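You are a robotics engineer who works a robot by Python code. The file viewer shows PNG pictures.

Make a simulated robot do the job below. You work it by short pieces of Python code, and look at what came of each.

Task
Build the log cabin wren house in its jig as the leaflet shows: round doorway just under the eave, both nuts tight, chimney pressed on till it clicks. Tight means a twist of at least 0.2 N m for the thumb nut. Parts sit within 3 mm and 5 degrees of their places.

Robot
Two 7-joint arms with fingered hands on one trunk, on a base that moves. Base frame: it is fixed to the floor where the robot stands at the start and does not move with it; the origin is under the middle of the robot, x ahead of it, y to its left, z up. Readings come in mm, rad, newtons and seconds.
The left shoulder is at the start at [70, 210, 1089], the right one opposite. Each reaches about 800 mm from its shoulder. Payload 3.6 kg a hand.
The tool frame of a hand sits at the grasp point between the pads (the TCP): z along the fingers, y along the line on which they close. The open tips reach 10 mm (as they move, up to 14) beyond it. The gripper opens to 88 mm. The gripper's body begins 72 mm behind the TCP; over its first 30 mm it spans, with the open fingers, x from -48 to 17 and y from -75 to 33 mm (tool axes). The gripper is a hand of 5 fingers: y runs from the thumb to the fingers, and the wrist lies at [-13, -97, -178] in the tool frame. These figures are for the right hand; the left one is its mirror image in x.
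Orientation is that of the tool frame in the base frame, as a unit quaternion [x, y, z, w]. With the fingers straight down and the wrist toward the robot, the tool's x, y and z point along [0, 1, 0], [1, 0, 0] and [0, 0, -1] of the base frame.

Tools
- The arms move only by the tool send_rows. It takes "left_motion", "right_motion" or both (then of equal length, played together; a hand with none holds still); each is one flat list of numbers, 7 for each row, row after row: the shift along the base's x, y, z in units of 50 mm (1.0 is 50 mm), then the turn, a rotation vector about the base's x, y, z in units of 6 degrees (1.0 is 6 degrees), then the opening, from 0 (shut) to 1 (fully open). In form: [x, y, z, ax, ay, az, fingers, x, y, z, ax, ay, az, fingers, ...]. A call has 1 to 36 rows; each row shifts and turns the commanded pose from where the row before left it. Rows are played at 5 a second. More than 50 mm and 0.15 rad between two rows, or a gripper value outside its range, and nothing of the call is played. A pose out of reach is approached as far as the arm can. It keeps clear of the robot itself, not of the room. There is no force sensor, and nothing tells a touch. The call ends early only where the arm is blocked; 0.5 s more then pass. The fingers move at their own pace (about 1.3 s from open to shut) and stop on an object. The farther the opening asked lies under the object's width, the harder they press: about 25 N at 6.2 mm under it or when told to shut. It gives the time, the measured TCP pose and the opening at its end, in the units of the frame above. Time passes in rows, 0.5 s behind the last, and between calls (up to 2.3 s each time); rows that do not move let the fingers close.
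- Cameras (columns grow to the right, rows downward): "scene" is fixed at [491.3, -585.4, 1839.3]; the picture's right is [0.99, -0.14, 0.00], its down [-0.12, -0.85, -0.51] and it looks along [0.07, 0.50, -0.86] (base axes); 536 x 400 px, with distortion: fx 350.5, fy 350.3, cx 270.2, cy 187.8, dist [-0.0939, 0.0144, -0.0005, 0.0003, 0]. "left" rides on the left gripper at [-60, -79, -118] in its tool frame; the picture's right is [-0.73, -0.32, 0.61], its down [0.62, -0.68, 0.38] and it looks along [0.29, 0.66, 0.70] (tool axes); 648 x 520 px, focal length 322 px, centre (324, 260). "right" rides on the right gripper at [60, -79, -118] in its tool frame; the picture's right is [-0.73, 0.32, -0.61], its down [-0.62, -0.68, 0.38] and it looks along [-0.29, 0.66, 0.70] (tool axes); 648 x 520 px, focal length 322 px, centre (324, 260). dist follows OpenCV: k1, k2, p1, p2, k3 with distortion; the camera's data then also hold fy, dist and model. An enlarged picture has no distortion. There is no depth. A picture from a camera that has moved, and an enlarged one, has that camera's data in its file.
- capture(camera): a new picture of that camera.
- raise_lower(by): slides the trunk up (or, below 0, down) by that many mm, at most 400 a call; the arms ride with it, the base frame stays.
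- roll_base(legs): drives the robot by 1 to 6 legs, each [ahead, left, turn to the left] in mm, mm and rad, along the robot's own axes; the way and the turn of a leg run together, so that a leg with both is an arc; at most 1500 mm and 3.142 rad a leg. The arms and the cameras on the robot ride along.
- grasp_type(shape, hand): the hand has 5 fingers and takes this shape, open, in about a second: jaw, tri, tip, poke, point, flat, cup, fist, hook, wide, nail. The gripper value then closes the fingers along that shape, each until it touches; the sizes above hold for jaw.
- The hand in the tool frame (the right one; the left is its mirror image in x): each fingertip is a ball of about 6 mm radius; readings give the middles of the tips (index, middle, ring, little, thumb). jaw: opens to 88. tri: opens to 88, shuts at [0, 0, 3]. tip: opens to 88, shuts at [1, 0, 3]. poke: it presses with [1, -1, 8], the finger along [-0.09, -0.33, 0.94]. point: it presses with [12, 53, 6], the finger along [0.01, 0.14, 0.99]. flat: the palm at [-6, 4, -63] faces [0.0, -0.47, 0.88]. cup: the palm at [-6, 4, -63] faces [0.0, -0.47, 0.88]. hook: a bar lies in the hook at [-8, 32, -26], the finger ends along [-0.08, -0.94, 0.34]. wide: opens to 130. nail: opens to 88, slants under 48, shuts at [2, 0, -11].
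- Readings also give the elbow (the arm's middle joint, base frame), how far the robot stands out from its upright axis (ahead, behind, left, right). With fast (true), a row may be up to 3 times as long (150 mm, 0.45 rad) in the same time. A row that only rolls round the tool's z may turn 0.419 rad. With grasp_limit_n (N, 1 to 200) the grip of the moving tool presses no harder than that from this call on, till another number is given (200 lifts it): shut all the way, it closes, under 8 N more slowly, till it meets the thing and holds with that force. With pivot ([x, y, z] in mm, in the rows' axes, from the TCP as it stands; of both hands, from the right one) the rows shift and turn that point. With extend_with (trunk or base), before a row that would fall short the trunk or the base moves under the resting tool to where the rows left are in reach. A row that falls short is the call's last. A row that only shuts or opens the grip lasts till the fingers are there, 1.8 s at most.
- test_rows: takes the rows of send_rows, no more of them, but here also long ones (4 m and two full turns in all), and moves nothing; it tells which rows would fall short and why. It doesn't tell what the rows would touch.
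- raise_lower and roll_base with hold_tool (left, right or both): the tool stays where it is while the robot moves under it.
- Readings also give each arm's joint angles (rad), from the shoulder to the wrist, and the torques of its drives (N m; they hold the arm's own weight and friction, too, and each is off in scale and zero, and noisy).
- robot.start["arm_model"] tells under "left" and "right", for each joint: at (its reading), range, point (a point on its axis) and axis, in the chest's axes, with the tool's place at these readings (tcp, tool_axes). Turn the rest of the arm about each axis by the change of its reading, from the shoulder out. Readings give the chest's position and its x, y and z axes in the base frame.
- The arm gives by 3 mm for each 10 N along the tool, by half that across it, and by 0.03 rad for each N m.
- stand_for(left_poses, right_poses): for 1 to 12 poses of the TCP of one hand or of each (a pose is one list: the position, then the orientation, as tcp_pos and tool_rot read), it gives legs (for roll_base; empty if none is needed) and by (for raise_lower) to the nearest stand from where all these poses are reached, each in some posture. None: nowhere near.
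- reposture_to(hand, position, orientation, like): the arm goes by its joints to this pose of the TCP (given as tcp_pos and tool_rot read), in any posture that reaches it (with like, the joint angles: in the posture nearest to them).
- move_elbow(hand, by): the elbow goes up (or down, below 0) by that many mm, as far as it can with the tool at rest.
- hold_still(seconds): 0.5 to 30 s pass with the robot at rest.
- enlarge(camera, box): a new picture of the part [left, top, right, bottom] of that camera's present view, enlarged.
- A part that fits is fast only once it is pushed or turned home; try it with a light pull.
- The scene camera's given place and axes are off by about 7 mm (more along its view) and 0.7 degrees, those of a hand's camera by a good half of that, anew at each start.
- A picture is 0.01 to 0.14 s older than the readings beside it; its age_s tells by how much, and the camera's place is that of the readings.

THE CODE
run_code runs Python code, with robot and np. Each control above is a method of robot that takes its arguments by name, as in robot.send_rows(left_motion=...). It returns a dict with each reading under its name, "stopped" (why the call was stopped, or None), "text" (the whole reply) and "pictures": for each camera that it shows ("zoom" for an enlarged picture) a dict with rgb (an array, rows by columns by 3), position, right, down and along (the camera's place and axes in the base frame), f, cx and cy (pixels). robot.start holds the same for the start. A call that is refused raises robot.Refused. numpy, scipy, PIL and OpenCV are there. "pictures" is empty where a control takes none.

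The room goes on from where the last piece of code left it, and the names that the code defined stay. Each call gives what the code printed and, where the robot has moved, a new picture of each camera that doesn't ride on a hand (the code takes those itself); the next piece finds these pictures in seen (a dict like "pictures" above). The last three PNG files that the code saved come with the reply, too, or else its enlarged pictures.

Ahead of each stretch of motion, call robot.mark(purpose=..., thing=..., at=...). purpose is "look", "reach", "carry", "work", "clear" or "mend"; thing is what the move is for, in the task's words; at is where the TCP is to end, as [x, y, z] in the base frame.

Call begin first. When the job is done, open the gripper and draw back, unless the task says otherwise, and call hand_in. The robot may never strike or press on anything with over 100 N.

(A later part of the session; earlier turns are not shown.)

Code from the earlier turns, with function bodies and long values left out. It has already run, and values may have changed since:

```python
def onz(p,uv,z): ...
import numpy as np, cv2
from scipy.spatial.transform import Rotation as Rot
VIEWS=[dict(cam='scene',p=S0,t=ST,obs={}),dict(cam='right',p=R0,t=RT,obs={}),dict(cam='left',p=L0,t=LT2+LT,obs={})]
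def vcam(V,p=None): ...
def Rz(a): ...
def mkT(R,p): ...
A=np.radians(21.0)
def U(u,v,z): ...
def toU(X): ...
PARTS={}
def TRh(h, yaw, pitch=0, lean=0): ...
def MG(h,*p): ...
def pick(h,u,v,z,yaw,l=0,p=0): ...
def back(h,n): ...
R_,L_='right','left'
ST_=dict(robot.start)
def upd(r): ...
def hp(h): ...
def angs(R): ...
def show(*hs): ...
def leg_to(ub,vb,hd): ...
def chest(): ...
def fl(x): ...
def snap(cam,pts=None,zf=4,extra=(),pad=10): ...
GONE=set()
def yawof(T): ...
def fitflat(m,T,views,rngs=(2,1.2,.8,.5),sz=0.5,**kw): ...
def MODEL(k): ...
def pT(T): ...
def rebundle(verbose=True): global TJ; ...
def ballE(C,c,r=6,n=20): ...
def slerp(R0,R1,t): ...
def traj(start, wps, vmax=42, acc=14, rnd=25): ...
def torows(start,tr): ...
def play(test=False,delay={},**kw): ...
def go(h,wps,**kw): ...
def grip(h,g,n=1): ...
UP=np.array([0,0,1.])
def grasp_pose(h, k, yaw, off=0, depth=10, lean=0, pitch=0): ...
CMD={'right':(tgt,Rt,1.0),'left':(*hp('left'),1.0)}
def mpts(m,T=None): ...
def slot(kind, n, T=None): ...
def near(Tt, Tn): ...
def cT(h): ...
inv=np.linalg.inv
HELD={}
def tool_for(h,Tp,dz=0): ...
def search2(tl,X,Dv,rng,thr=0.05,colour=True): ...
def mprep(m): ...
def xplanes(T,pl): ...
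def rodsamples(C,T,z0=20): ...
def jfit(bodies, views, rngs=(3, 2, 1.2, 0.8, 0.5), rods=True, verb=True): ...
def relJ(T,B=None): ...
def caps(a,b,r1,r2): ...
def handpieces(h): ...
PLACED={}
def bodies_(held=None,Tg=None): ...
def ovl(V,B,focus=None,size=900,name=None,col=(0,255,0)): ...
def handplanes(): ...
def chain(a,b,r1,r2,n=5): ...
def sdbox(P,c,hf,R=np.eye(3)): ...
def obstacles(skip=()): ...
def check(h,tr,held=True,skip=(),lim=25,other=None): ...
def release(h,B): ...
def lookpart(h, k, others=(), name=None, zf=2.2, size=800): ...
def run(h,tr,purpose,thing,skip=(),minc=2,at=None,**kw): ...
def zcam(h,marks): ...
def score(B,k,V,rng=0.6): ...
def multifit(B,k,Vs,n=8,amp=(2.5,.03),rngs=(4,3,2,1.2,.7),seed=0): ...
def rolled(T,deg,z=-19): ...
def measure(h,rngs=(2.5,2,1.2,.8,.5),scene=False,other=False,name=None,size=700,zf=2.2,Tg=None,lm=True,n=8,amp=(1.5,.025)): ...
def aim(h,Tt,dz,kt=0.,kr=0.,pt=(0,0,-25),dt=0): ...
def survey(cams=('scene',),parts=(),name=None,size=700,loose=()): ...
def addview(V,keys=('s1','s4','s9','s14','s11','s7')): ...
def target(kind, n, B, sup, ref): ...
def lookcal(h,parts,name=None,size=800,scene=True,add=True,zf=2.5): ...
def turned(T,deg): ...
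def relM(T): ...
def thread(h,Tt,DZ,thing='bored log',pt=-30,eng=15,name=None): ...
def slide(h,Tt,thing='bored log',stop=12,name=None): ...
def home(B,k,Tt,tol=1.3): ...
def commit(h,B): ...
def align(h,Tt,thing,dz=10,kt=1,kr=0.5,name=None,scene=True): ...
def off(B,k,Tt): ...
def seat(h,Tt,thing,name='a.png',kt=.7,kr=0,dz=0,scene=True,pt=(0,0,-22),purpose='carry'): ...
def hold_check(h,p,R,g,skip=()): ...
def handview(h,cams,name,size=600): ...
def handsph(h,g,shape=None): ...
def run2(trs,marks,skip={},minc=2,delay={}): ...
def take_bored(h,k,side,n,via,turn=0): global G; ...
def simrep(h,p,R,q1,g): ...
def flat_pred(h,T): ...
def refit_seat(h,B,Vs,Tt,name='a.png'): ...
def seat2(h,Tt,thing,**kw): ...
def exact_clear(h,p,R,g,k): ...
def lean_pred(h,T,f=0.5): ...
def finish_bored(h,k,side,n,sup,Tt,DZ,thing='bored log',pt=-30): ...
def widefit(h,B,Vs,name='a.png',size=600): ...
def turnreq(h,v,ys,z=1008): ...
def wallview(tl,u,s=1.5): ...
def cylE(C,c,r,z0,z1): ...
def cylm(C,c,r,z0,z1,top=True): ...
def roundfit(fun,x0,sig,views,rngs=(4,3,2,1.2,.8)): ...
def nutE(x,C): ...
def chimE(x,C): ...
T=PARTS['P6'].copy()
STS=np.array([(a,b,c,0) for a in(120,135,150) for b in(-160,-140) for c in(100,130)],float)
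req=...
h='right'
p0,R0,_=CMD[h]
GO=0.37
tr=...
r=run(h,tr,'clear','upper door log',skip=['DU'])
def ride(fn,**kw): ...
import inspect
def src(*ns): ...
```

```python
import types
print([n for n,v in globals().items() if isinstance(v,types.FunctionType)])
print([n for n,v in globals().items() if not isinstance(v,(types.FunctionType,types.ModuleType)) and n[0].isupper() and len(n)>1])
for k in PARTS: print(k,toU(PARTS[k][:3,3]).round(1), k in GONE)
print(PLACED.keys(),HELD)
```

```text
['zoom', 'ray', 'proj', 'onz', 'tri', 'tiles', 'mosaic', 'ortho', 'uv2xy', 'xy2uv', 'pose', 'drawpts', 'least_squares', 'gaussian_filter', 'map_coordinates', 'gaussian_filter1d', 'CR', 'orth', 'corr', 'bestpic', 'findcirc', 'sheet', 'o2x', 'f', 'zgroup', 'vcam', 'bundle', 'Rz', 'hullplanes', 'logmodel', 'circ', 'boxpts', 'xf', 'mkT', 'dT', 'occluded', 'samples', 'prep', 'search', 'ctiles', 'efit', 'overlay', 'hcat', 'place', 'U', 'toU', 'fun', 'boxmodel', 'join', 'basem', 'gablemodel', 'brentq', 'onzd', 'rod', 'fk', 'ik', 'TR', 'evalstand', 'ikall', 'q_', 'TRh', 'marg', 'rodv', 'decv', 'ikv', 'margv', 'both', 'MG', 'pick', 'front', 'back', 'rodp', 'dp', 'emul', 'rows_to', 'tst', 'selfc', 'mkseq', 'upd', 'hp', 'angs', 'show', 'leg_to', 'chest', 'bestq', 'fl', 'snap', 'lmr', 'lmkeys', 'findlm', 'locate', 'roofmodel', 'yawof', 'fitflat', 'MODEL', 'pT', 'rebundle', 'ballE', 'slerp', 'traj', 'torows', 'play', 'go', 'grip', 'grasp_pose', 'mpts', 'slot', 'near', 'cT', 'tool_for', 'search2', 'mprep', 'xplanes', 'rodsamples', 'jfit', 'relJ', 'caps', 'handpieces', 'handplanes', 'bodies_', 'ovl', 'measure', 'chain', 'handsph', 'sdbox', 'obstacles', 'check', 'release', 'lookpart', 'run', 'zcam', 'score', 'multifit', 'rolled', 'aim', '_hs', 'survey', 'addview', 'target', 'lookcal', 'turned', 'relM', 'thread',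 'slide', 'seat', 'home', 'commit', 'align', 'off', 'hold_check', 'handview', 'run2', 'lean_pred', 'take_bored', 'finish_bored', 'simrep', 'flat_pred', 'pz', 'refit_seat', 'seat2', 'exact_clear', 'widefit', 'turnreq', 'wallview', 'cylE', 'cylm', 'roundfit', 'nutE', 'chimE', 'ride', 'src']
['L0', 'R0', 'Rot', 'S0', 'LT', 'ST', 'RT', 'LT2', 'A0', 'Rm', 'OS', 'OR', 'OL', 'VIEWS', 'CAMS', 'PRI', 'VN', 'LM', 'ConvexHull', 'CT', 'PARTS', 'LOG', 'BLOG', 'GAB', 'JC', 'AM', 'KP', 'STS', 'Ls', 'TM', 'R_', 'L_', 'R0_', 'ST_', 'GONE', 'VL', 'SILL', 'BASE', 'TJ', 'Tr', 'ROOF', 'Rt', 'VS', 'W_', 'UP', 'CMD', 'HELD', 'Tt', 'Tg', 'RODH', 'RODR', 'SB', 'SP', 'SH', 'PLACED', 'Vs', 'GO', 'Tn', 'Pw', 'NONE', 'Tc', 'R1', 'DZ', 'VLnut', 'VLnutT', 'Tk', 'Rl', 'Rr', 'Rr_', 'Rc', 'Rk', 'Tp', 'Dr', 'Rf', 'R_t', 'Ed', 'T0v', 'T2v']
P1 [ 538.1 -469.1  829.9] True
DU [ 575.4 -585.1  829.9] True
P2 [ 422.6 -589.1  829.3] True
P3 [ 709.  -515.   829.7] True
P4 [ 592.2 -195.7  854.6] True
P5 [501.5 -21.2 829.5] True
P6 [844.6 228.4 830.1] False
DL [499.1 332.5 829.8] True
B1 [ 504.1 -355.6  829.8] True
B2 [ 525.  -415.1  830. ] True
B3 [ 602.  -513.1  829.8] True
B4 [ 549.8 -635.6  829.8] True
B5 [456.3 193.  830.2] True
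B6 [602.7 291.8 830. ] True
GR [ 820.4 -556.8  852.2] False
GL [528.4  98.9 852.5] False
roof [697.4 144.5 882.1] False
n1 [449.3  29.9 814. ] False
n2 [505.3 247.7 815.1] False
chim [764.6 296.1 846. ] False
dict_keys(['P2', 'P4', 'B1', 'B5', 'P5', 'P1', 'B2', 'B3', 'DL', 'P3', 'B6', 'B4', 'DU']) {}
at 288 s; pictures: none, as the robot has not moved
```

```python
import dis,io
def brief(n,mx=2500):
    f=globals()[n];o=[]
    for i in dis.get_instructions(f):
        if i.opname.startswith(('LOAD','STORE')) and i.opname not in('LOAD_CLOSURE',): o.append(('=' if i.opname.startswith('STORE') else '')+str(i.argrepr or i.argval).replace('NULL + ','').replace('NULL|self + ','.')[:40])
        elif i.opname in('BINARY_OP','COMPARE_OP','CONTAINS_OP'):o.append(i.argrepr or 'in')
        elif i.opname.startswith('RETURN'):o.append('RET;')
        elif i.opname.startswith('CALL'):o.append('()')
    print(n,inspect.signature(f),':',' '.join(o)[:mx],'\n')
for n in ['grip','go','grasp_pose','play','release','obstacles','check','torows','MODEL']:brief(n)
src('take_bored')
robot.capture(camera='scene')
V=robot.capture(camera='scene')['pictures']['scene']
from PIL import Image
Image.fromarray(V['rgb']).resize((1072,800),Image.LANCZOS).save('a.png')
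```

```text
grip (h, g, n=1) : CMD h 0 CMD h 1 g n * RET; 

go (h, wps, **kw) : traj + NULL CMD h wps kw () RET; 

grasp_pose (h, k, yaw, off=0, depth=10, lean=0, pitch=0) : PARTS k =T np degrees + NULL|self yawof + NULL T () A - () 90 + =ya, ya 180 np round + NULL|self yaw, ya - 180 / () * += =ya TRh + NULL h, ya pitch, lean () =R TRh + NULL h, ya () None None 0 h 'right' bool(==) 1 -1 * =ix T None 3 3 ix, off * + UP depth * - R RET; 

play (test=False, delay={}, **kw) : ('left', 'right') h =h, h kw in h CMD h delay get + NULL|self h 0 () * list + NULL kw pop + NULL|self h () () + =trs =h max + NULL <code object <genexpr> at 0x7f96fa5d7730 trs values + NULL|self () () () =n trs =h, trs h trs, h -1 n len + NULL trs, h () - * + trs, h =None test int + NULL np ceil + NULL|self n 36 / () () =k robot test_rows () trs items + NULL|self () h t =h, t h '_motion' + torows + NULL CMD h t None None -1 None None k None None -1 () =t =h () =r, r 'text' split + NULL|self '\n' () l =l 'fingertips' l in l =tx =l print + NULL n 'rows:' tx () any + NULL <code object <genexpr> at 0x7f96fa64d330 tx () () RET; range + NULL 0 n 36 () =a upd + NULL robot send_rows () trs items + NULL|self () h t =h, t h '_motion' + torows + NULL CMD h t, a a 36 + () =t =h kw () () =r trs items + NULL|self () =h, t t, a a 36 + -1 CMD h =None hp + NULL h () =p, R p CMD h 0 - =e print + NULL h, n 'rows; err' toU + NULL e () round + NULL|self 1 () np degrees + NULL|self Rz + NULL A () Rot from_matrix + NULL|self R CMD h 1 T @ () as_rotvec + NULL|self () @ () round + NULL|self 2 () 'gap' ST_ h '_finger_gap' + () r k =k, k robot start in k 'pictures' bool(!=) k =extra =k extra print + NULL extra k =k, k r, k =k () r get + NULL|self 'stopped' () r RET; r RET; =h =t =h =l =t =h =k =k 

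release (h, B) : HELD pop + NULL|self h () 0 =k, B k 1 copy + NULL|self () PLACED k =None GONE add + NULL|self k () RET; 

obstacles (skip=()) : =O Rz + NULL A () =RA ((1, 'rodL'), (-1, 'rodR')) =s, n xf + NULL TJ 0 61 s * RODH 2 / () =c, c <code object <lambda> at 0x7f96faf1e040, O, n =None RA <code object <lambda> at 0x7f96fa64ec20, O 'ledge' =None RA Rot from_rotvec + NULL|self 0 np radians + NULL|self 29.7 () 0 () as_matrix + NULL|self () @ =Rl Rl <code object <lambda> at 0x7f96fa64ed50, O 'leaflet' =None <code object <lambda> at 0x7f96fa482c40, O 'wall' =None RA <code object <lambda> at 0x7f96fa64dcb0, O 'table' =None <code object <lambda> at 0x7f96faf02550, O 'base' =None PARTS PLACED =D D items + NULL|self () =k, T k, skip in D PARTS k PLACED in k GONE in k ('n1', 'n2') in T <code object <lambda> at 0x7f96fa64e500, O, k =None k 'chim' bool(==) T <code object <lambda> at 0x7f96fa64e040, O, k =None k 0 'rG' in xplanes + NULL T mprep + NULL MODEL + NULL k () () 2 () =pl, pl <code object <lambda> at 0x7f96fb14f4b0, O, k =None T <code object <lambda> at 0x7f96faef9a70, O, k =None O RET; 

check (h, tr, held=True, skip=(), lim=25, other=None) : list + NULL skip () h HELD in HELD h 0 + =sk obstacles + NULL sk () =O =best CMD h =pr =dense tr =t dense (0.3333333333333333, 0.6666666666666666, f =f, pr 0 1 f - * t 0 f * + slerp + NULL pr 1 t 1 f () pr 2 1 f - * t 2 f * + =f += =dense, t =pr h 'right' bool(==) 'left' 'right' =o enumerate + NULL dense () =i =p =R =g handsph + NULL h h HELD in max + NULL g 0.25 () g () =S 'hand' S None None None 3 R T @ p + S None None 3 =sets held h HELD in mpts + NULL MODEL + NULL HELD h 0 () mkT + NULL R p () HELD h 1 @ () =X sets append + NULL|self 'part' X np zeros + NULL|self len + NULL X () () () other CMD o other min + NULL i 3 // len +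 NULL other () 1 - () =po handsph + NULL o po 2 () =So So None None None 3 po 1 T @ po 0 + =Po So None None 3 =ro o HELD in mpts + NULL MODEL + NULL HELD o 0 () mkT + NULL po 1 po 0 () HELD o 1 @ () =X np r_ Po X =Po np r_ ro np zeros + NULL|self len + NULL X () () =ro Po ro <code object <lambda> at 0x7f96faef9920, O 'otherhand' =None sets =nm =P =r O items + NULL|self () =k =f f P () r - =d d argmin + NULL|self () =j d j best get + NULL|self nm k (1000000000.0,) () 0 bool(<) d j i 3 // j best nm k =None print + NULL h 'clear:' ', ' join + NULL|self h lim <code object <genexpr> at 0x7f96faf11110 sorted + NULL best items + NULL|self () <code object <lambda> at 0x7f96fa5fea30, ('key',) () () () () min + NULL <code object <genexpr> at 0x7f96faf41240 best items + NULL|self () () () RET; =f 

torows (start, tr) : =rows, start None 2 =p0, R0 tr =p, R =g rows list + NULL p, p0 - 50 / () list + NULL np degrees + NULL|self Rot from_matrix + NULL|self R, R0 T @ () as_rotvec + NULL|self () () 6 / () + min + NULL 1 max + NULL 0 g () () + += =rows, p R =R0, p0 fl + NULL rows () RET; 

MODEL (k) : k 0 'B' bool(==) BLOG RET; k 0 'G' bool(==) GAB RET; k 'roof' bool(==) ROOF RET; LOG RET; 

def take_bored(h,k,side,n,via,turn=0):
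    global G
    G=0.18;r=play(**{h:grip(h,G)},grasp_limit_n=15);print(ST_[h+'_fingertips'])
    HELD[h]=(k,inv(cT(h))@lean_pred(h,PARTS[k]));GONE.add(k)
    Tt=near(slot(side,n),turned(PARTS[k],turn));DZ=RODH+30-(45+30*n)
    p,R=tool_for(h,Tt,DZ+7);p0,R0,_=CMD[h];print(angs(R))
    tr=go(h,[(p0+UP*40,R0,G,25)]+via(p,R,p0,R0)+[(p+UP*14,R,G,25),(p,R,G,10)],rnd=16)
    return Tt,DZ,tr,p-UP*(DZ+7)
at 288 s; pictures: a.png
```

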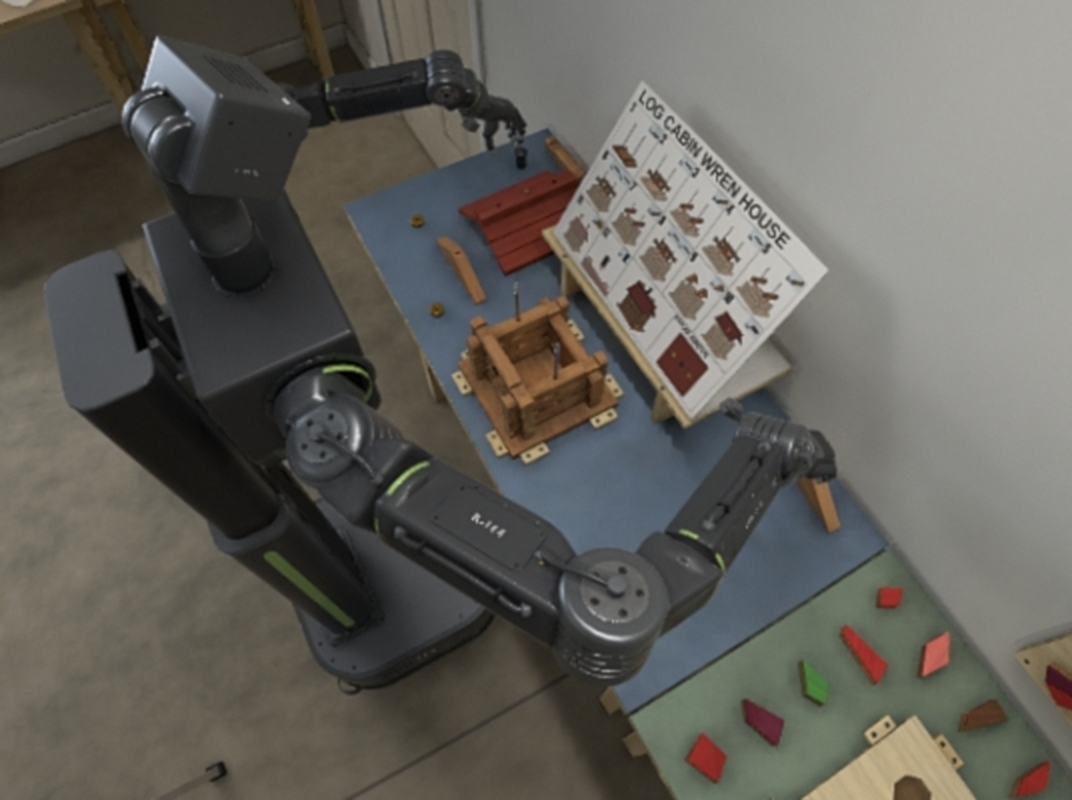

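```python
h='left'
e,V=lookpart(h,'P6',['roof'],name='a.png',zf=1.5)
show()
for off_,pit,dep in[(-15,20,10),(-18,20,10),(7,0,10),(7,10,10),(7,20,10),(0,20,10),(0,15,10),(7,15,10)]:
    p,R=grasp_pose(h,'P6',0,off=off_,depth=dep,pitch=pit);print(off_,pit,toU(p).round(1),angs(R));hold_check(h,p,R,0.35,skip=['P6'])
brief('exact_clear')
```

```text
true tool - cmd [-0.17  0.45  1.22] [ 0.07  0.06 -0.35] part moved [0.02 0.12 0.01]
left [698.8 231.  931.3] [0.19 0.   0.  ] gap 31.3 q [ 0.6   1.13 -0.58  1.74  0.96 -1.1   0.45]
right [ 731.  -554.1  955.3] [-5.73 -0.04  0.32] gap 31.2 q [ 1.87  1.18 -2.13  1.6   1.25 -0.74  0.73]
t 288.4 base [ 150.1 -150.8] 0.2 chest z 1188.5
-15 20 [844.6 243.4 820.1] [-2.00058319e-02 -2.00000000e+01  3.01283012e-16]
left clear: hand-wall 3@0[9,42,-28], hand-table 4@0[0,-19,3], hand-roof 5@0[0,-28,-15]
-18 20 [844.6 246.4 820.1] [-2.00058319e-02 -2.00000000e+01  3.01283012e-16]
left clear: hand-wall 3@0[9,42,-28], hand-table 4@0[0,-19,3], hand-roof 5@0[0,-28,-15]
7 0 [844.6 221.4 820.1] [-0.02000583  0.          0.        ]
left clear: hand-wall -9@0[9,42,-28], hand-roof 6@0[0,-29,-23], hand-table 12@0[0,-19,3]
7 10 [844.6 221.4 820.1] [-2.00058319e-02 -1.00000000e+01  5.59081878e-17]
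left clear: hand-wall -4@0[9,42,-28], hand-roof 3@0[0,-29,-23], hand-table 8@0[0,-19,3]
7 20 [844.6 221.4 820.1] [-2.00058319e-02 -2.00000000e+01  3.01283012e-16]
left clear: hand-roof 0@0[0,-29,-23], hand-wall 3@0[9,42,-28], hand-table 4@0[0,-19,3]
0 20 [844.6 228.4 820.1] [-2.00058319e-02 -2.00000000e+01  3.01283012e-16]
left clear: hand-roof 1@0[0,-29,-23], hand-wall 3@0[9,42,-28], hand-table 4@0[0,-19,3]
0 15 [844.6 228.4 820.1] [-2.00058319e-02 -1.50000000e+01 -9.62863234e-17]
left clear: hand-wall -0@0[9,42,-28], hand-roof 2@0[0,-29,-23], hand-table 6@0[0,-19,3]
7 15 [844.6 221.4 820.1] [-2.00058319e-02 -1.50000000e+01 -9.62863234e-17]
left clear: hand-wall -0@0[9,42,-28], hand-roof 1@0[0,-29,-23], hand-table 6@0[0,-19,3]
exact_clear (h, p, R, g, k) : handsph + NULL h, g () =S, S None None None 3 R T @ p + =P xplanes + NULL PARTS k mprep + NULL MODEL + NULL k () () 2 () =pl np min + NULL|self pl e =e, P e None None None 3 T @ e None None 3 + max + NULL|self 1 () =e 0 () S None None 3 - =d, d argmin + NULL|self () =j round + NULL d, j 1 () S, j None 3 round + NULL|self () RET; =e
at 288 s; pictures: a.png
```

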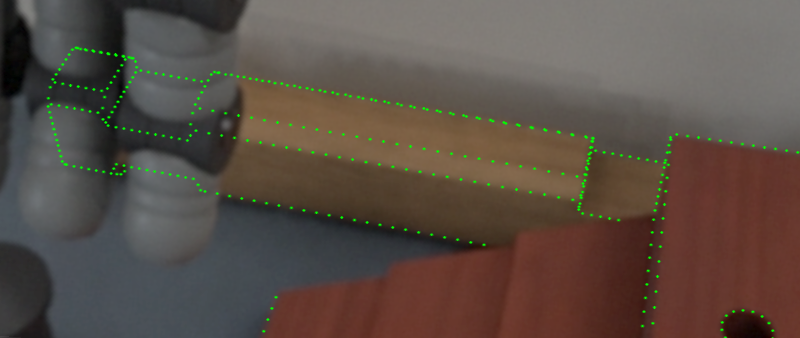

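```python
p,R=grasp_pose(h,'P6',0,off=-18,depth=10,pitch=20)
tr=go(h,[(U(790,243,925),R,0.35,35),(p+U(-2,0,45),R,0.35,20),(p+U(-1,0,26),R,0.35,10)],rnd=15)
r=run(h,tr,'reach','plain log',at=p)
if r: e,V=lookpart(h,'P6',['roof'],name='a.png',zf=1.5);print(ST_['left_fingertips'])
```

```text
left clear: hand-P6 3@10[0,-19,3], hand-wall 4@10[9,42,-28], hand-roof 17@10[0,-22,-3]
11 rows: ['every row is in reach']
left 11 rows; err [-2.3  0.7  0.4] [ 0.22 -0.33 -0.49] gap 29.1
{"left joints allow a turn about the tool's z of": [0.0, -1.745]}
left [841.3 247.  846.5] [ -0.59 -20.33   0.23] gap 29.1 q [ 0.74  0.72 -0.66  1.01  0.86 -0.48  0.07]
t 291.0 base [ 150.1 -150.8] 0.2 chest z 1188.6
true tool - cmd [-2.47  0.91  0.83] [ 0.26 -0.3  -0.45] part moved [ 0.11  0.17 -0.01]
[[-5.2, 22.6, 3.8], [9.3, 20.4, 3.5], [23.4, 21.9, -0.5], [35.2, 23.6, -9.4], [0.4, -23.2, 3.4]]
at 291 s; pictures: scene, a.png
```

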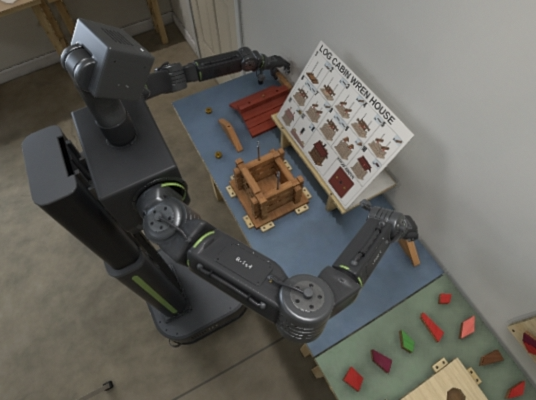

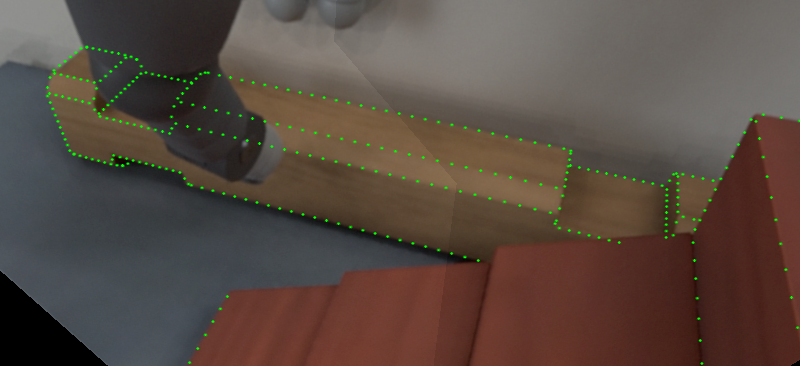

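```python
V=robot.capture(camera='left')['pictures']['left']
Image.fromarray(V['rgb']).resize((972,780),Image.LANCZOS).save('a.png')
Z=snap('scene',np.array([U(780,150,800),U(890,330,800),U(890,150,950),U(760,330,950)]),6)
print(type(Z),Z.keys())
print({k:v for k,v in ST_.items() if k.startswith('left')})
brief('snap',900);brief('zoom',900)
```

```text
<class 'dict'> dict_keys(['cam', 'p', 't', 'obs'])
{'left_tcp_pos': [696.9, 532.1, 846.5], 'left_tool_rot': [0.561, 0.808, 0.146, 0.099], 'left_finger_gap': 29.1, 'left_shape': 'jaw', 'left_fingertips': [[-5.2, 22.6, 3.8], [9.3, 20.4, 3.5], [23.4, 21.9, -0.5], [35.2, 23.6, -9.4], [0.4, -23.2, 3.4]], 'left_joint angles': [0.742, 0.717, -0.66, 1.012, 0.862, -0.476, 0.072], 'left_joint torques': [10.9, 5.2, 4.56, 2.31, 0.05, 0.73, 0.27], 'left_elbow': [285.0, 373.2, 1026.9], "left joints allow a turn about the tool's z of": [0.0, -1.745]}
snap (cam, pts=None, zf=4, extra=(), pad=10) : robot capture + NULL|self cam ('camera',) () =r, r 'pictures' cam =p dict + NULL cam p p ('cam', 'p', 't', 'obs') () =V cam 'scene' bool(!=) hp + NULL cam () V 'tool' =None np array + NULL|self ST_ cam '_fingertips' + () V 'tips' =None cam 'scene' bool(==) (536, 400) (648, 520) =W =H vcam + NULL V () =q H V W cam p pad q <code object cover at 0x555830f731b0, fi =cover extra =P, z cover P, z () pts cover pts, zf () V RET; 

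zoom (box, cam='scene', name=None) : robot enlarge + NULL|self cam list + NULL box () ('camera', 'box') () =r r 'pictures' 'zoom' =p name Image fromarray + NULL|self p 'rgb' () save + NULL|self name () p RET;
at 291 s; pictures: a.png
```

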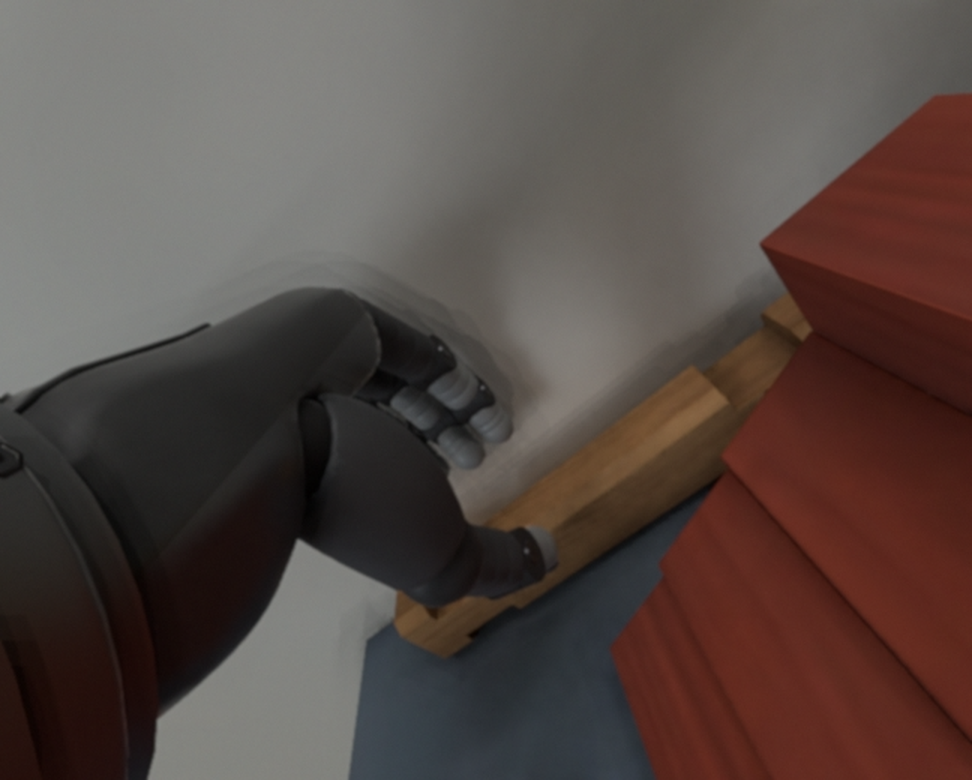

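```python
_obs=obstacles
def obstacles(skip=()):
    O=_obs(skip)
    if 'wall' in O:
        w=O['wall'];O['wall']=lambda P:w(P)-7.5
    return O
for off_,pit,du,dep,g in[(-18,20,-4.5,10,.35),(-24,20,-4.5,10,.35),(-24,23,-4,9,.35),(-28,23,-4,9,.35),(-28,25,-3.5,8,.35),(-28,25,-3.5,9,.33)]:
    p,R=grasp_pose(h,'P6',0,off=off_,depth=dep,pitch=pit);p=p+U(du,0,0);w=44*g+6.8
    print(off_,pit,toU(p).round(1),'tips',toU(p+R@[0,w,3.5]).round(1),toU(p+R@[0,-w,3.4]).round(1),exact_clear(h,p,R,g,'roof'));hold_check(h,p,R,g,skip=['P6'])
```

```text
-18 20 [840.1 246.4 820.1] tips [862.2 246.4 824.4] [820.4 246.4 809.3] (np.float64(2.6), array([ -0., -30., -15.]))
left clear: hand-wall -0@0[9,42,-28], hand-roof 3@0[0,-28,-15], hand-table 4@0[0,-19,3]
-24 20 [840.1 252.4 820.1] tips [862.2 252.4 824.4] [820.4 252.4 809.3] (np.float64(5.6), array([ -0., -30., -15.]))
left clear: hand-wall -0@0[9,42,-28], hand-table 4@0[0,-19,3], hand-roof 6@0[0,-28,-15]
-24 23 [840.6 252.4 821.1] tips [862.4 252.4 826.6] [821.5 252.4 809.3] (np.float64(4.9), array([ -0., -30., -15.]))
left clear: hand-wall 2@0[9,42,-28], hand-table 5@0[0,-19,3], hand-roof 5@0[0,-28,-15]
-28 23 [840.6 256.4 821.1] tips [862.4 256.4 826.6] [821.5 256.4 809.3] (np.float64(6.4), array([ -0., -27.,  -9.]))
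left clear: hand-wall 2@0[9,42,-28], hand-table 5@0[0,-19,3], hand-roof 6@0[0,-25,-9], hand-chim 22@0[-1,-32,-48]
-28 25 [841.1 256.4 822.1] tips [862.7 256.4 828.3] [822.4 256.4 809.7] (np.float64(6.8), array([ -0., -30., -15.]))
left clear: hand-wall 2@0[9,32,-7], hand-table 5@0[0,-19,3], hand-roof 7@0[0,-28,-15], hand-chim 22@0[-1,-32,-48]
-28 25 [841.1 256.4 821.1] tips [861.9 256.4 827. ] [823.2 256.4 809. ] (np.float64(6.1), array([ -0., -29., -15.]))
left clear: hand-wall 3@0[9,32,-7], hand-table 4@0[0,-19,3], hand-roof 6@0[0,-28,-15], hand-chim 22@0[-1,-32,-48]
at 291 s; pictures: none, as the robot has not moved
```

```python
p,R=grasp_pose(h,'P6',0,off=-24,depth=10,pitch=21);p=p+U(-4.3,-0.5,0)
tr=go(h,[(p+U(0,-1,18),R,0.35,8),(p,R,0.35,7)],rnd=3)
r=run(h,tr,'reach','plain log',at=p,skip=['P6'],minc=-4)
print(ST_['left_fingertips'])
e,V=lookpart(h,'P6',['roof'],name='a.png',zf=1.5)
```

```text
left clear: hand-wall -3@0[9,42,-28], hand-table 4@4[0,-19,3], hand-roof 5@4[0,-28,-15]
5 rows: ['every row is in reach']
left 5 rows; err [-0.1 -0.7 -2.5] [ 0.12  0.18 -0.41] gap 29.6
{"left joints allow a turn about the tool's z of": [0.0, 0.0]}
left [840.2 251.2 817.6] [ -0.47 -20.82   0.13] gap 29.6 q [ 0.73  0.7  -0.68  0.93  0.94 -0.39 -0.02]
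t 292.5 base [ 150.2 -150.7] 0.2 chest z 1187.1
[[-5.2, 22.6, 3.8], [9.0, 22.2, 3.0], [23.4, 21.9, -0.5], [35.2, 23.6, -9.4], [0.4, -23.2, 3.4]]
true tool - cmd [ 0.42 -0.21 -1.66] [ 0.32  0.23 -0.61] part moved [-0.02  0.12 -0.  ]
at 292 s; pictures: scene, a.png
```

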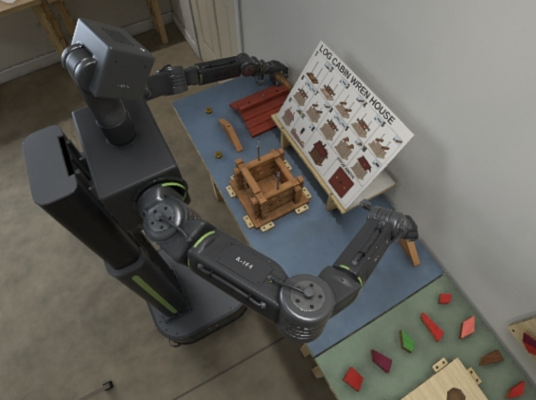

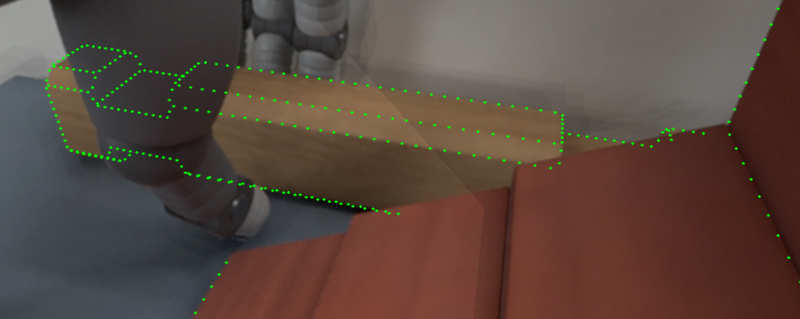

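```python
p0,R0_l,_=CMD[h]
for du,dv in[(-16,34),(-14,34),(-14,38)]:
    p1=p0+U(du,dv,1.5);check(h,traj((p0,R0_l,.25),[(p1,R0_l,.25,12)]),skip=['P6']);hold_check(h,p1,R0_l,.35,skip=['P6'])
    Rg=TRh(h,0);pg=U(840.2+du,228.4+dv-7,820);hold_check(h,pg,Rg,.35,skip=['P6'])
robot.mark(purpose='reach',thing='plain log',at=fl(p0))
r=play(left=grip(h,0.2),grasp_limit_n=7);print(ST_['left_fingertips'])
```

```text
left clear: hand-chim -0@3[-1,-31,-40], hand-wall 2@0[9,42,-28], hand-table 5@0[0,-19,3], hand-roof 6@0[0,-25,-9]
left clear: hand-chim -3@0[-1,-31,-40], hand-table 6@0[0,-19,3], hand-wall 16@0[9,42,-28]
left clear: hand-roof 4@0[0,-19,3], hand-wall 4@0[9,42,-28], hand-table 12@0[0,-19,3]
left clear: hand-chim 1@3[-1,-32,-48], hand-wall 2@0[9,42,-28], hand-table 5@0[0,-19,3], hand-roof 6@0[0,-28,-15]
left clear: hand-chim -1@0[-1,-32,-48], hand-table 6@0[0,-19,3], hand-wall 14@0[9,42,-28]
left clear: hand-wall 2@0[9,42,-28], hand-roof 4@0[0,-19,3], hand-table 12@0[0,-19,3]
left clear: hand-chim -0@4[-1,-32,-48], hand-wall 2@0[9,42,-28], hand-table 5@0[0,-19,3], hand-roof 6@0[0,-28,-15]
left clear: hand-chim -2@0[-1,-31,-40], hand-table 6@0[0,-19,3], hand-wall 14@0[9,42,-28]
left clear: hand-wall 2@0[9,42,-28], hand-roof 8@0[0,-19,3], hand-table 12@0[0,-19,3], hand-chim 24@0[0,-30,-32]
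left 1 rows; err [-0.1 -0.9 -2.5] [ 0.12  0.18 -0.41] gap 20.4
{"left joints allow a turn about the tool's z of": [0.0, 0.0]}
[[-5.4, 15.3, 3.2], [9.3, 14.8, 1.6], [22.8, 13.9, 0.8], [34.9, 13.2, -10.0], [0.4, -16.0, 1.8]]
at 293 s; pictures: scene
```

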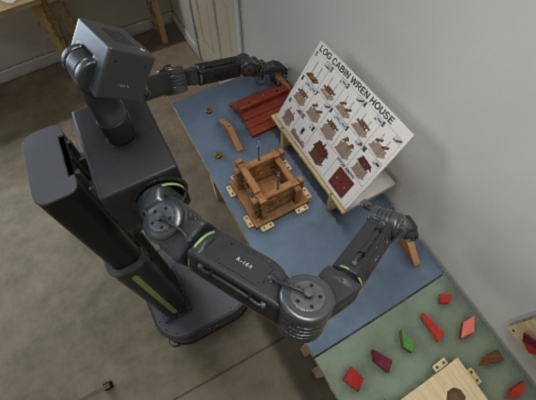

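```python
T=PARTS['P6'].copy();T[:3,3]+=U(-4,0,0)
HELD[h]=('P6',inv(cT(h))@T);GONE.add('P6')
B,Vs=measure(h,name='a.png',n=6,lm=False)
print(toU(B['P6'][1][:3,3]).round(1),Rot.from_matrix(Rz(-A)@B['P6'][1][:3,:3]).as_euler('ZYX',degrees=True).round(1))
G=0.2
tr=go(h,[(p0+U(-2,66,1.5),R0_l,G,20),(p0+U(-16,80,1.5),R0_l,G,10)],rnd=8)
check(h,tr);hold_check(h,p0+U(-16,80,1.5),R0_l,.35,skip=['P6']);hold_check(h,U(824,301,820),TRh(h,0),.35,skip=['P6'])
```

```text
scores [82, 80, 79, 78, 78, 25]
  base [0. 0. 0.] yaw -0.00 tilt 0.00 roll -0.00 n [] sd [0.3  0.3  0.02]
  B4 [ -1.01 -60.81 105.25] yaw -0.35 tilt 0.08 roll 0.65 n [] sd [0.5 0.5 0.3]
  DU [-6.1010e+01  5.0000e-02  1.2031e+02] yaw -90.78 tilt 0.06 roll 0.10 n [] sd [0.5 0.5 0.3]
  P6 [306.88 421.88  12.37] yaw 93.67 tilt -0.86 roll -9.64 n [(125, 0.1)] sd [0.72 0.72 0.72]
  cam n [(array([ 0., -0.,  0.]), array([-0.,  0., -0.]), 0)] score 80
[839.7 227.7 829.3] [93.8 -0.9 -9.6]
left clear: part-table -1@0, hand-wall 2@0[9,42,-28], hand-chim 5@3[-1,-32,-48], hand-table 6@0[0,-19,3], hand-roof 7@0[0,-28,-15], part-wall 17@0, part-roof 19@6
left clear: part-table 1@0, hand-table 6@0[0,-19,3], hand-chim 15@0[-1,-32,-48], hand-wall 16@0[9,42,-28], part-roof 19@0
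left clear: part-table -3@0, hand-wall 4@0[9,42,-28], hand-chim 5@0[0,-30,-32], hand-table 12@0[0,-19,3], part-roof 14@0
at 293 s; pictures: a.png
```

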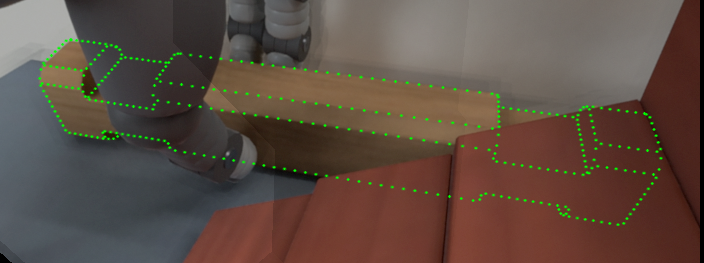

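```python
R1=TRh(h,-3,10)
p1=p0+U(-16.5,36,1)
tr=go(h,[(p0+U(-6,12,1),slerp(R0_l,R1,.35),G,10),(p1,R1,G,10)],rnd=3)
check(h,tr);hold_check(h,p1,R1,.35,skip=['P6'])
r=run(h,tr,'carry','plain log',minc=-4)
if r:
    B,Vs=measure(h,name='a.png',n=8,lm=False,amp=(2,.06),scene=False)
    print(toU(B['P6'][1][:3,3]).round(1),Rot.from_matrix(Rz(-A)@B['P6'][1][:3,:3]).as_euler('ZYX',degrees=True).round(1))
```

```text
left clear: part-table -1@0, hand-wall 2@0[9,42,-28], hand-chim 6@6[0,-30,-32], hand-table 6@0[0,-19,3], hand-roof 7@0[0,-28,-15], part-roof 12@6, part-wall 18@0
left clear: part-table -0@0, hand-chim 3@0[0,-30,-32], hand-table 9@0[0,-19,3], hand-wall 9@0[9,42,-28], part-roof 12@0
left clear: part-table -1@0, hand-wall 2@0[9,42,-28], hand-chim 6@6[0,-30,-32], hand-table 6@0[0,-19,3], hand-roof 7@0[0,-28,-15], part-roof 12@6, part-wall 18@0
7 rows: ['every row is in reach']
left 7 rows; err [-0.1 -0.1 -1.7] [-0.01 -0.1  -0.36] gap 19.0
{"left joints allow a turn about the tool's z of": [0.0, 0.0]}
left [823.7 287.7 819.4] [-3.36e+00 -1.01e+01 -1.00e-02] gap 19.0 q [ 0.85  0.71 -0.71  0.76  1.23 -0.6  -0.34]
t 295.4 base [ 150.1 -150.8] 0.2 chest z 1187.1
  scores [92, 92, 66, 65, 41, 32, 28, 26]
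  base [0. 0. 0.] yaw -0.00 tilt 0.00 roll -0.00 n [] sd [0.3  0.3  0.02]
  B4 [ -1.01 -60.81 105.25] yaw -0.35 tilt 0.08 roll 0.65 n [] sd [0.5 0.5 0.3]
  DU [-6.1010e+01  5.0000e-02  1.2031e+02] yaw -90.78 tilt 0.06 roll 0.10 n [] sd [0.5 0.5 0.3]
  P6 [289.67 459.9   12.54] yaw 91.34 tilt -0.32 roll -0.03 n [(144, 0.05)] sd [0.72 0.72 0.72]
  cam n [(array([ 0., -0.,  0.]), array([ 0.,  0., -0.]), 0)] score 90
[822.4 265.7 829.5] [91.4 -0.3 -0. ]
at 295 s; pictures: scene, a.png
```

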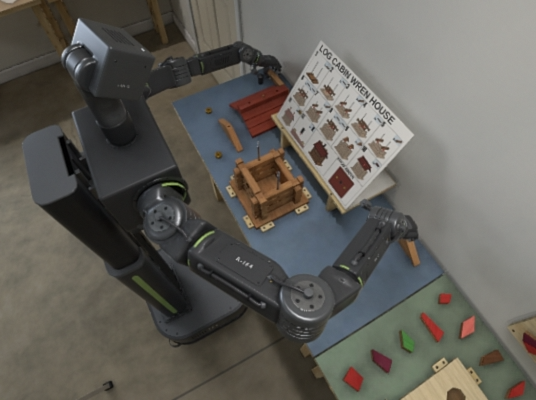

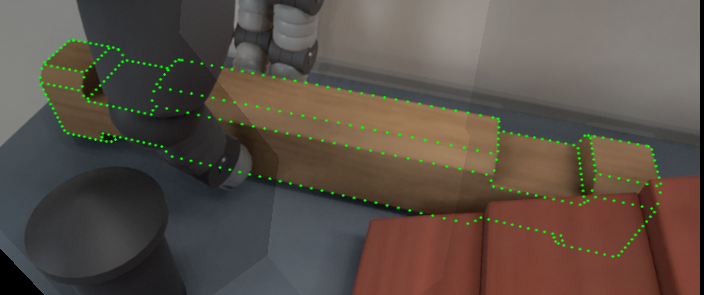

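```python
T=B['P6'][1];PARTS['P6']=mkT(Rz(yawof(T)),[T[0,3],T[1,3],829.8]);HELD.pop(h);GONE.discard('P6')
p,R=grasp_pose(h,'P6',0,off=7,depth=9.5);R=TRh(h,-1.5);p=p+U(0.8,0,0)
p1,R1,_=CMD[h]
tr=grip(h,0.31)+traj((p1,R1,.31),[(p1*.6+p*.4,slerp(R1,R,.7),.32,12),(p,R,.32,10)],rnd=3)
r=run(h,tr,'reach','plain log',skip=['P6'])
if r:e,V=lookpart(h,'P6',['roof'],name='a.png',zf=1.5)
```

```text
left clear: hand-chim 4@0[0,-30,-32], hand-wall 5@6[9,42,-28], hand-roof 7@6[0,-19,3], hand-table 9@0[0,-19,3]
7 rows: ['every row is in reach']
left 7 rows; err [-0.3  0.3 -1.2] [-0.03 -0.16 -0.12] gap 25.8
{"left joints allow a turn about the tool's z of": [0.175, -1.222]}
left [823.1 259.  819.1] [-1.62 -0.16 -0.03] gap 25.8 q [ 0.96  0.64 -0.8   0.71  1.08 -0.78 -0.16]
t 298.1 base [ 150.1 -150.8] 0.2 chest z 1187.1
true tool - cmd [-1.26  1.8  -0.39] [ 0.01 -0.11 -0.08] part moved [ 0.04 -0.15  0.02]
at 298 s; pictures: scene, a.png
```

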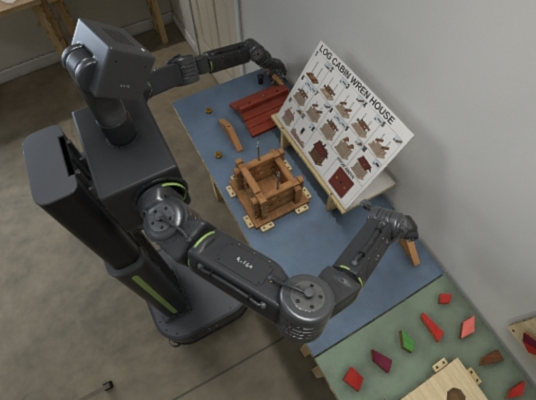

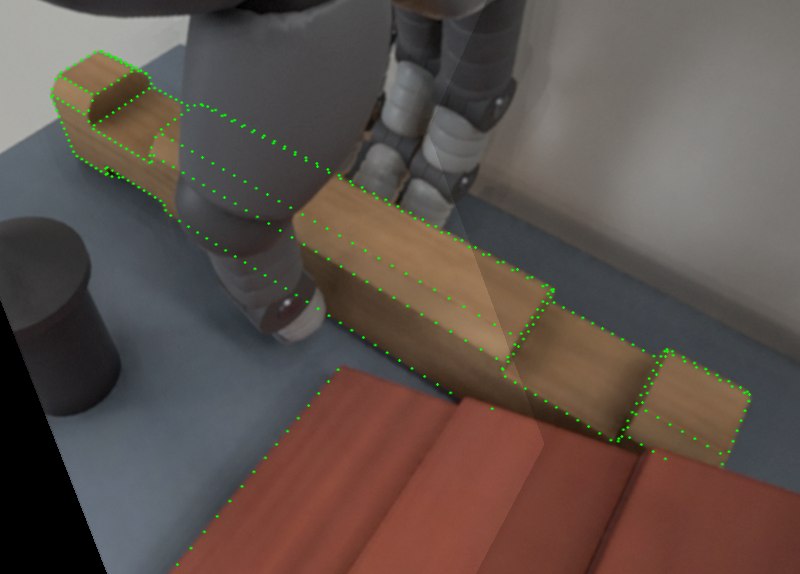

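```python
G=0.18;k='P6'
robot.mark(purpose='reach',thing='plain log',at=fl(CMD[h][0]))
r=play(left=grip(h,G),grasp_limit_n=14);print(ST_['left_fingertips'])
T=turned(PARTS[k],1.0);HELD[h]=(k,inv(cT(h))@T);GONE.add(k)
Tt=target('K',3,bodies_(),['B6','B4'],T)
p,R=tool_for(h,Tt,32);p0,R0_l,_=CMD[h];print(toU(p).round(1),angs(R))
tr=go(h,[(p0+U(-2,0,45),R0_l,G,22),(U(780,240,950),R0_l,G,40),(U(615,130,985),R,G,42),(p+U(0,40,25),R,G,35),(p,R,G,12)],rnd=25)
r=run(h,tr,'carry','plain log',at=p-UP*32,minc=-2)
if r:B,Vs=measure(h,name='a.png',scene=True,n=8,size=600);off(B,k,Tt)
```

```text
left 1 rows; err [-0.2  0.2 -1.3] [-0.03 -0.16 -0.12] gap 18.4
{"left joints allow a turn about the tool's z of": [0.175, -1.222]}
[[-4.1, 14.8, 4.0], [9.8, 14.2, 2.5], [22.7, 12.2, -0.7], [35.8, 10.5, -10.5], [-0.7, -15.2, 1.3]]
  target [ 60.72   0.35 120.08] yaw -90.69 tilt 0.00 roll 0.00
[ 594.8 -201.3  959.5] [-4.53675681e+00  7.99448914e-05  9.84581730e-05]
left clear: part-table 4@0, part-roof 6@4, hand-wall 6@0[9,42,-28], hand-roof 7@0[0,-19,3], hand-table 14@0[0,-19,3], part-B4 17@23, part-B6 17@23, hand-rodL 22@18[-1,-31,-40], hand-chim 24@0[0,-30,-32]
24 rows: ['every row is in reach']
left 24 rows; err [-0.5 -0.6 -1.5] [-0.04 -0.16 -0.2 ] gap 17.9
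{"left joints allow a turn about the tool's z of": [1.047, -1.222]}
left [ 594.3 -201.9  958. ] [-4.74 -0.16 -0.02] gap 17.9 q [ 1.87  0.15 -2.02  2.01  1.   -1.25  1.96]
t 305.5 base [ 150.1 -150.8] 0.2 chest z 1187.6
  scores [167, 76, 75, 75, 74, 70, 62, 48]
  base [ 0. -0.  0.] yaw 0.00 tilt 0.00 roll 0.00 n [(72, 0.13), (520, 0.22)] sd [0.09 0.08 0.02]
  B4 [ -0.93 -60.71 105.22] yaw -0.33 tilt 0.01 roll 0.67 n [(121, 0.08), (271, 0.11)] sd [0.09 0.1  0.14]
  DU [-6.0990e+01  2.0000e-02  1.2033e+02] yaw -90.73 tilt 0.06 roll 0.08 n [(374, 0.11)] sd [0.08 0.19 0.28]
  P6 [ 60.16  -1.22 151.11] yaw 90.66 tilt 2.59 roll 0.49 n [(271, 0.13), (222, 0.13)] sd [0.1  0.1  0.12]
  cam n [(array([ 0.1, -0.9, -0.6]), array([0.4, 0. , 0.5]), 2)] score 167
  notch offsets [[-2.68, 2.19], [-2.52, -0.64]]
at 306 s; pictures: scene, a.png
```

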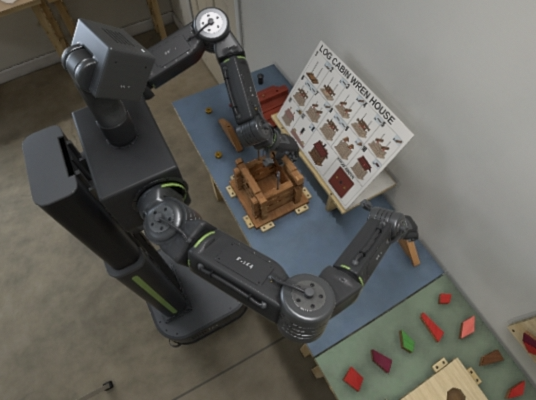

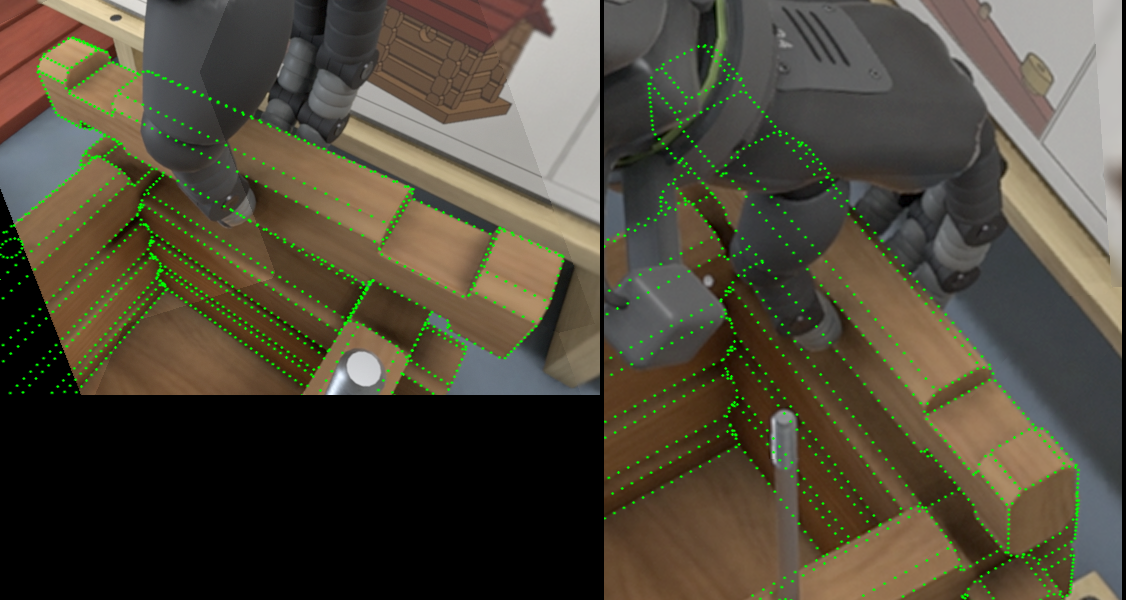

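```python
Tt=target('K',3,B,['B6','B4'],Tt)
o=align(h,Tt,'plain log',dz=12,name='a.png')
if o:B,Vs=o;Tt=target('K',3,B,['B6','B4'],Tt);off(B,k,Tt)
```

```text
target [ 60.72   0.41 120.17] yaw -90.70 tilt 0.00 roll 0.00
left clear: part-B4 0@5, part-B6 1@5, part-P3 12@5, hand-P3 23@5[0,-19,3]
6 rows: ['every row is in reach']
left 6 rows; err [ 0.8 -0.5 -1.2] [-0.07 -0.32 -0.35] gap 17.8
{"left joints allow a turn about the tool's z of": [1.047, -1.047]}
left [ 596.2 -199.7  939.2] [-6.21 -0.33  2.57] gap 17.8 q [ 1.84  0.12 -2.05  1.99  0.97 -1.26  1.93]
t 307.4 base [ 150.1 -150.8] 0.2 chest z 1187.6
  scores [170, 170, 170, 170, 170, 66]
  base [-0. -0.  0.] yaw -0.00 tilt 0.00 roll 0.00 n [(75, 0.1), (503, 0.2)] sd [0.09 0.08 0.02]
  B4 [ -0.88 -60.74 105.3 ] yaw -0.40 tilt -0.04 roll 0.68 n [(93, 0.06), (276, 0.11)] sd [0.09 0.09 0.13]
  DU [-6.0980e+01  3.0000e-02  1.2031e+02] yaw -90.74 tilt 0.02 roll 0.10 n [(374, 0.11)] sd [0.08 0.19 0.28]
  P6 [ 60.52   0.91 132.22] yaw 88.53 tilt 0.76 roll -0.70 n [(257, 0.12), (211, 0.11)] sd [0.1  0.09 0.12]
  cam n [(array([-0.2, -0.5,  0.5]), array([ 0.4, -1.8,  0.7]), 2)] score 167
  target [ 60.71   0.3  120.25] yaw -90.65 tilt 0.00 roll 0.00
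  notch offsets [[0.29, -0.82], [0.32, 0.92]]
at 307 s; pictures: scene, a.png
```

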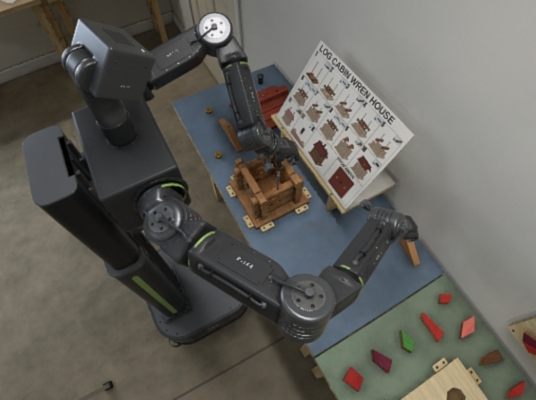

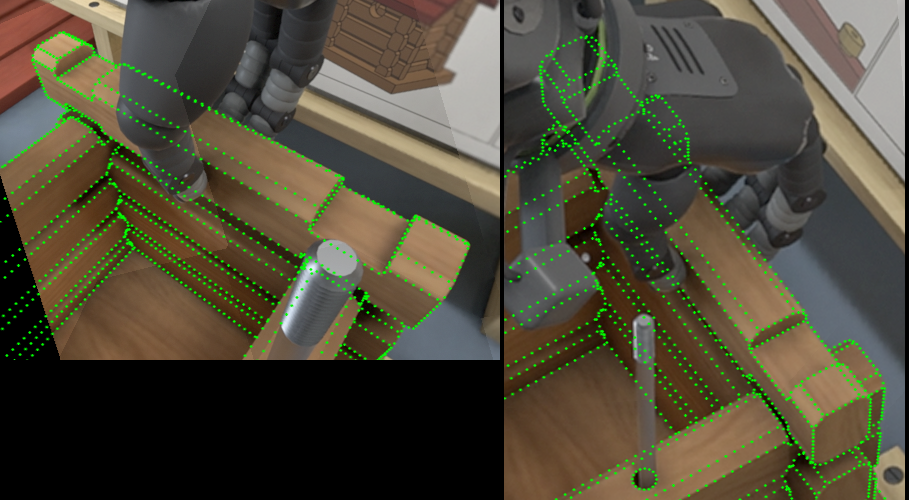

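```python
B,Vs,ok=seat2(h,Tt,'plain log',kt=.8)
```

```text
seat move [  0.1  -0.4 -12. ]
left clear: part-B6 -7@4, part-B4 -7@4, part-P3 -0@4, hand-P3 11@4[0,-19,3], part-B2 15@4, part-B3 15@4, hand-rodL 22@4[13,-54,-121], hand-B6 23@4[36,19,-11]
5 rows: ['every row is in reach']
left 5 rows; err [ 0.3 -0.9  0.3] [ 0.16  0.05 -0.42] gap 17.9
{"left joints allow a turn about the tool's z of": [1.047, -1.047]}
left [ 595.9 -200.6  928.6] [-5.47  0.11  3.37] gap 17.9 q [ 1.83  0.1  -2.07  1.96  0.97 -1.26  1.95]
t 309.0 base [ 150.2 -150.7] 0.2 chest z 1187.8
  scores [158, 158, 90, 65, 64, 60]
  base [ 0.  0. -0.] yaw -0.00 tilt 0.00 roll -0.00 n [(79, 0.11), (492, 0.2)] sd [0.09 0.08 0.02]
  B4 [ -0.94 -60.7  105.24] yaw -0.24 tilt -0.00 roll 0.69 n [(90, 0.06), (280, 0.11)] sd [0.09 0.09 0.13]
  DU [-6.104e+01  1.000e-02  1.203e+02] yaw -90.72 tilt 0.01 roll 0.10 n [(374, 0.11)] sd [0.08 0.19 0.28]
  P6 [ 62.03  -0.57 123.77] yaw 89.92 tilt -2.61 roll 4.59 n [(230, 0.09), (192, 0.14)] sd [0.11 0.1  0.12]
  cam n [(array([-0.8,  0.1, -0.6]), array([-1.2, -1.5, -1.4]), 2)] score 158
  NOT HOME [-0.87 -1.28  3.52] [ 0.56 -2.61  4.59]
  notch offsets [[0.05, 1.09], [0.18, -0.11]]
at 309 s; pictures: scene, a.png
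```

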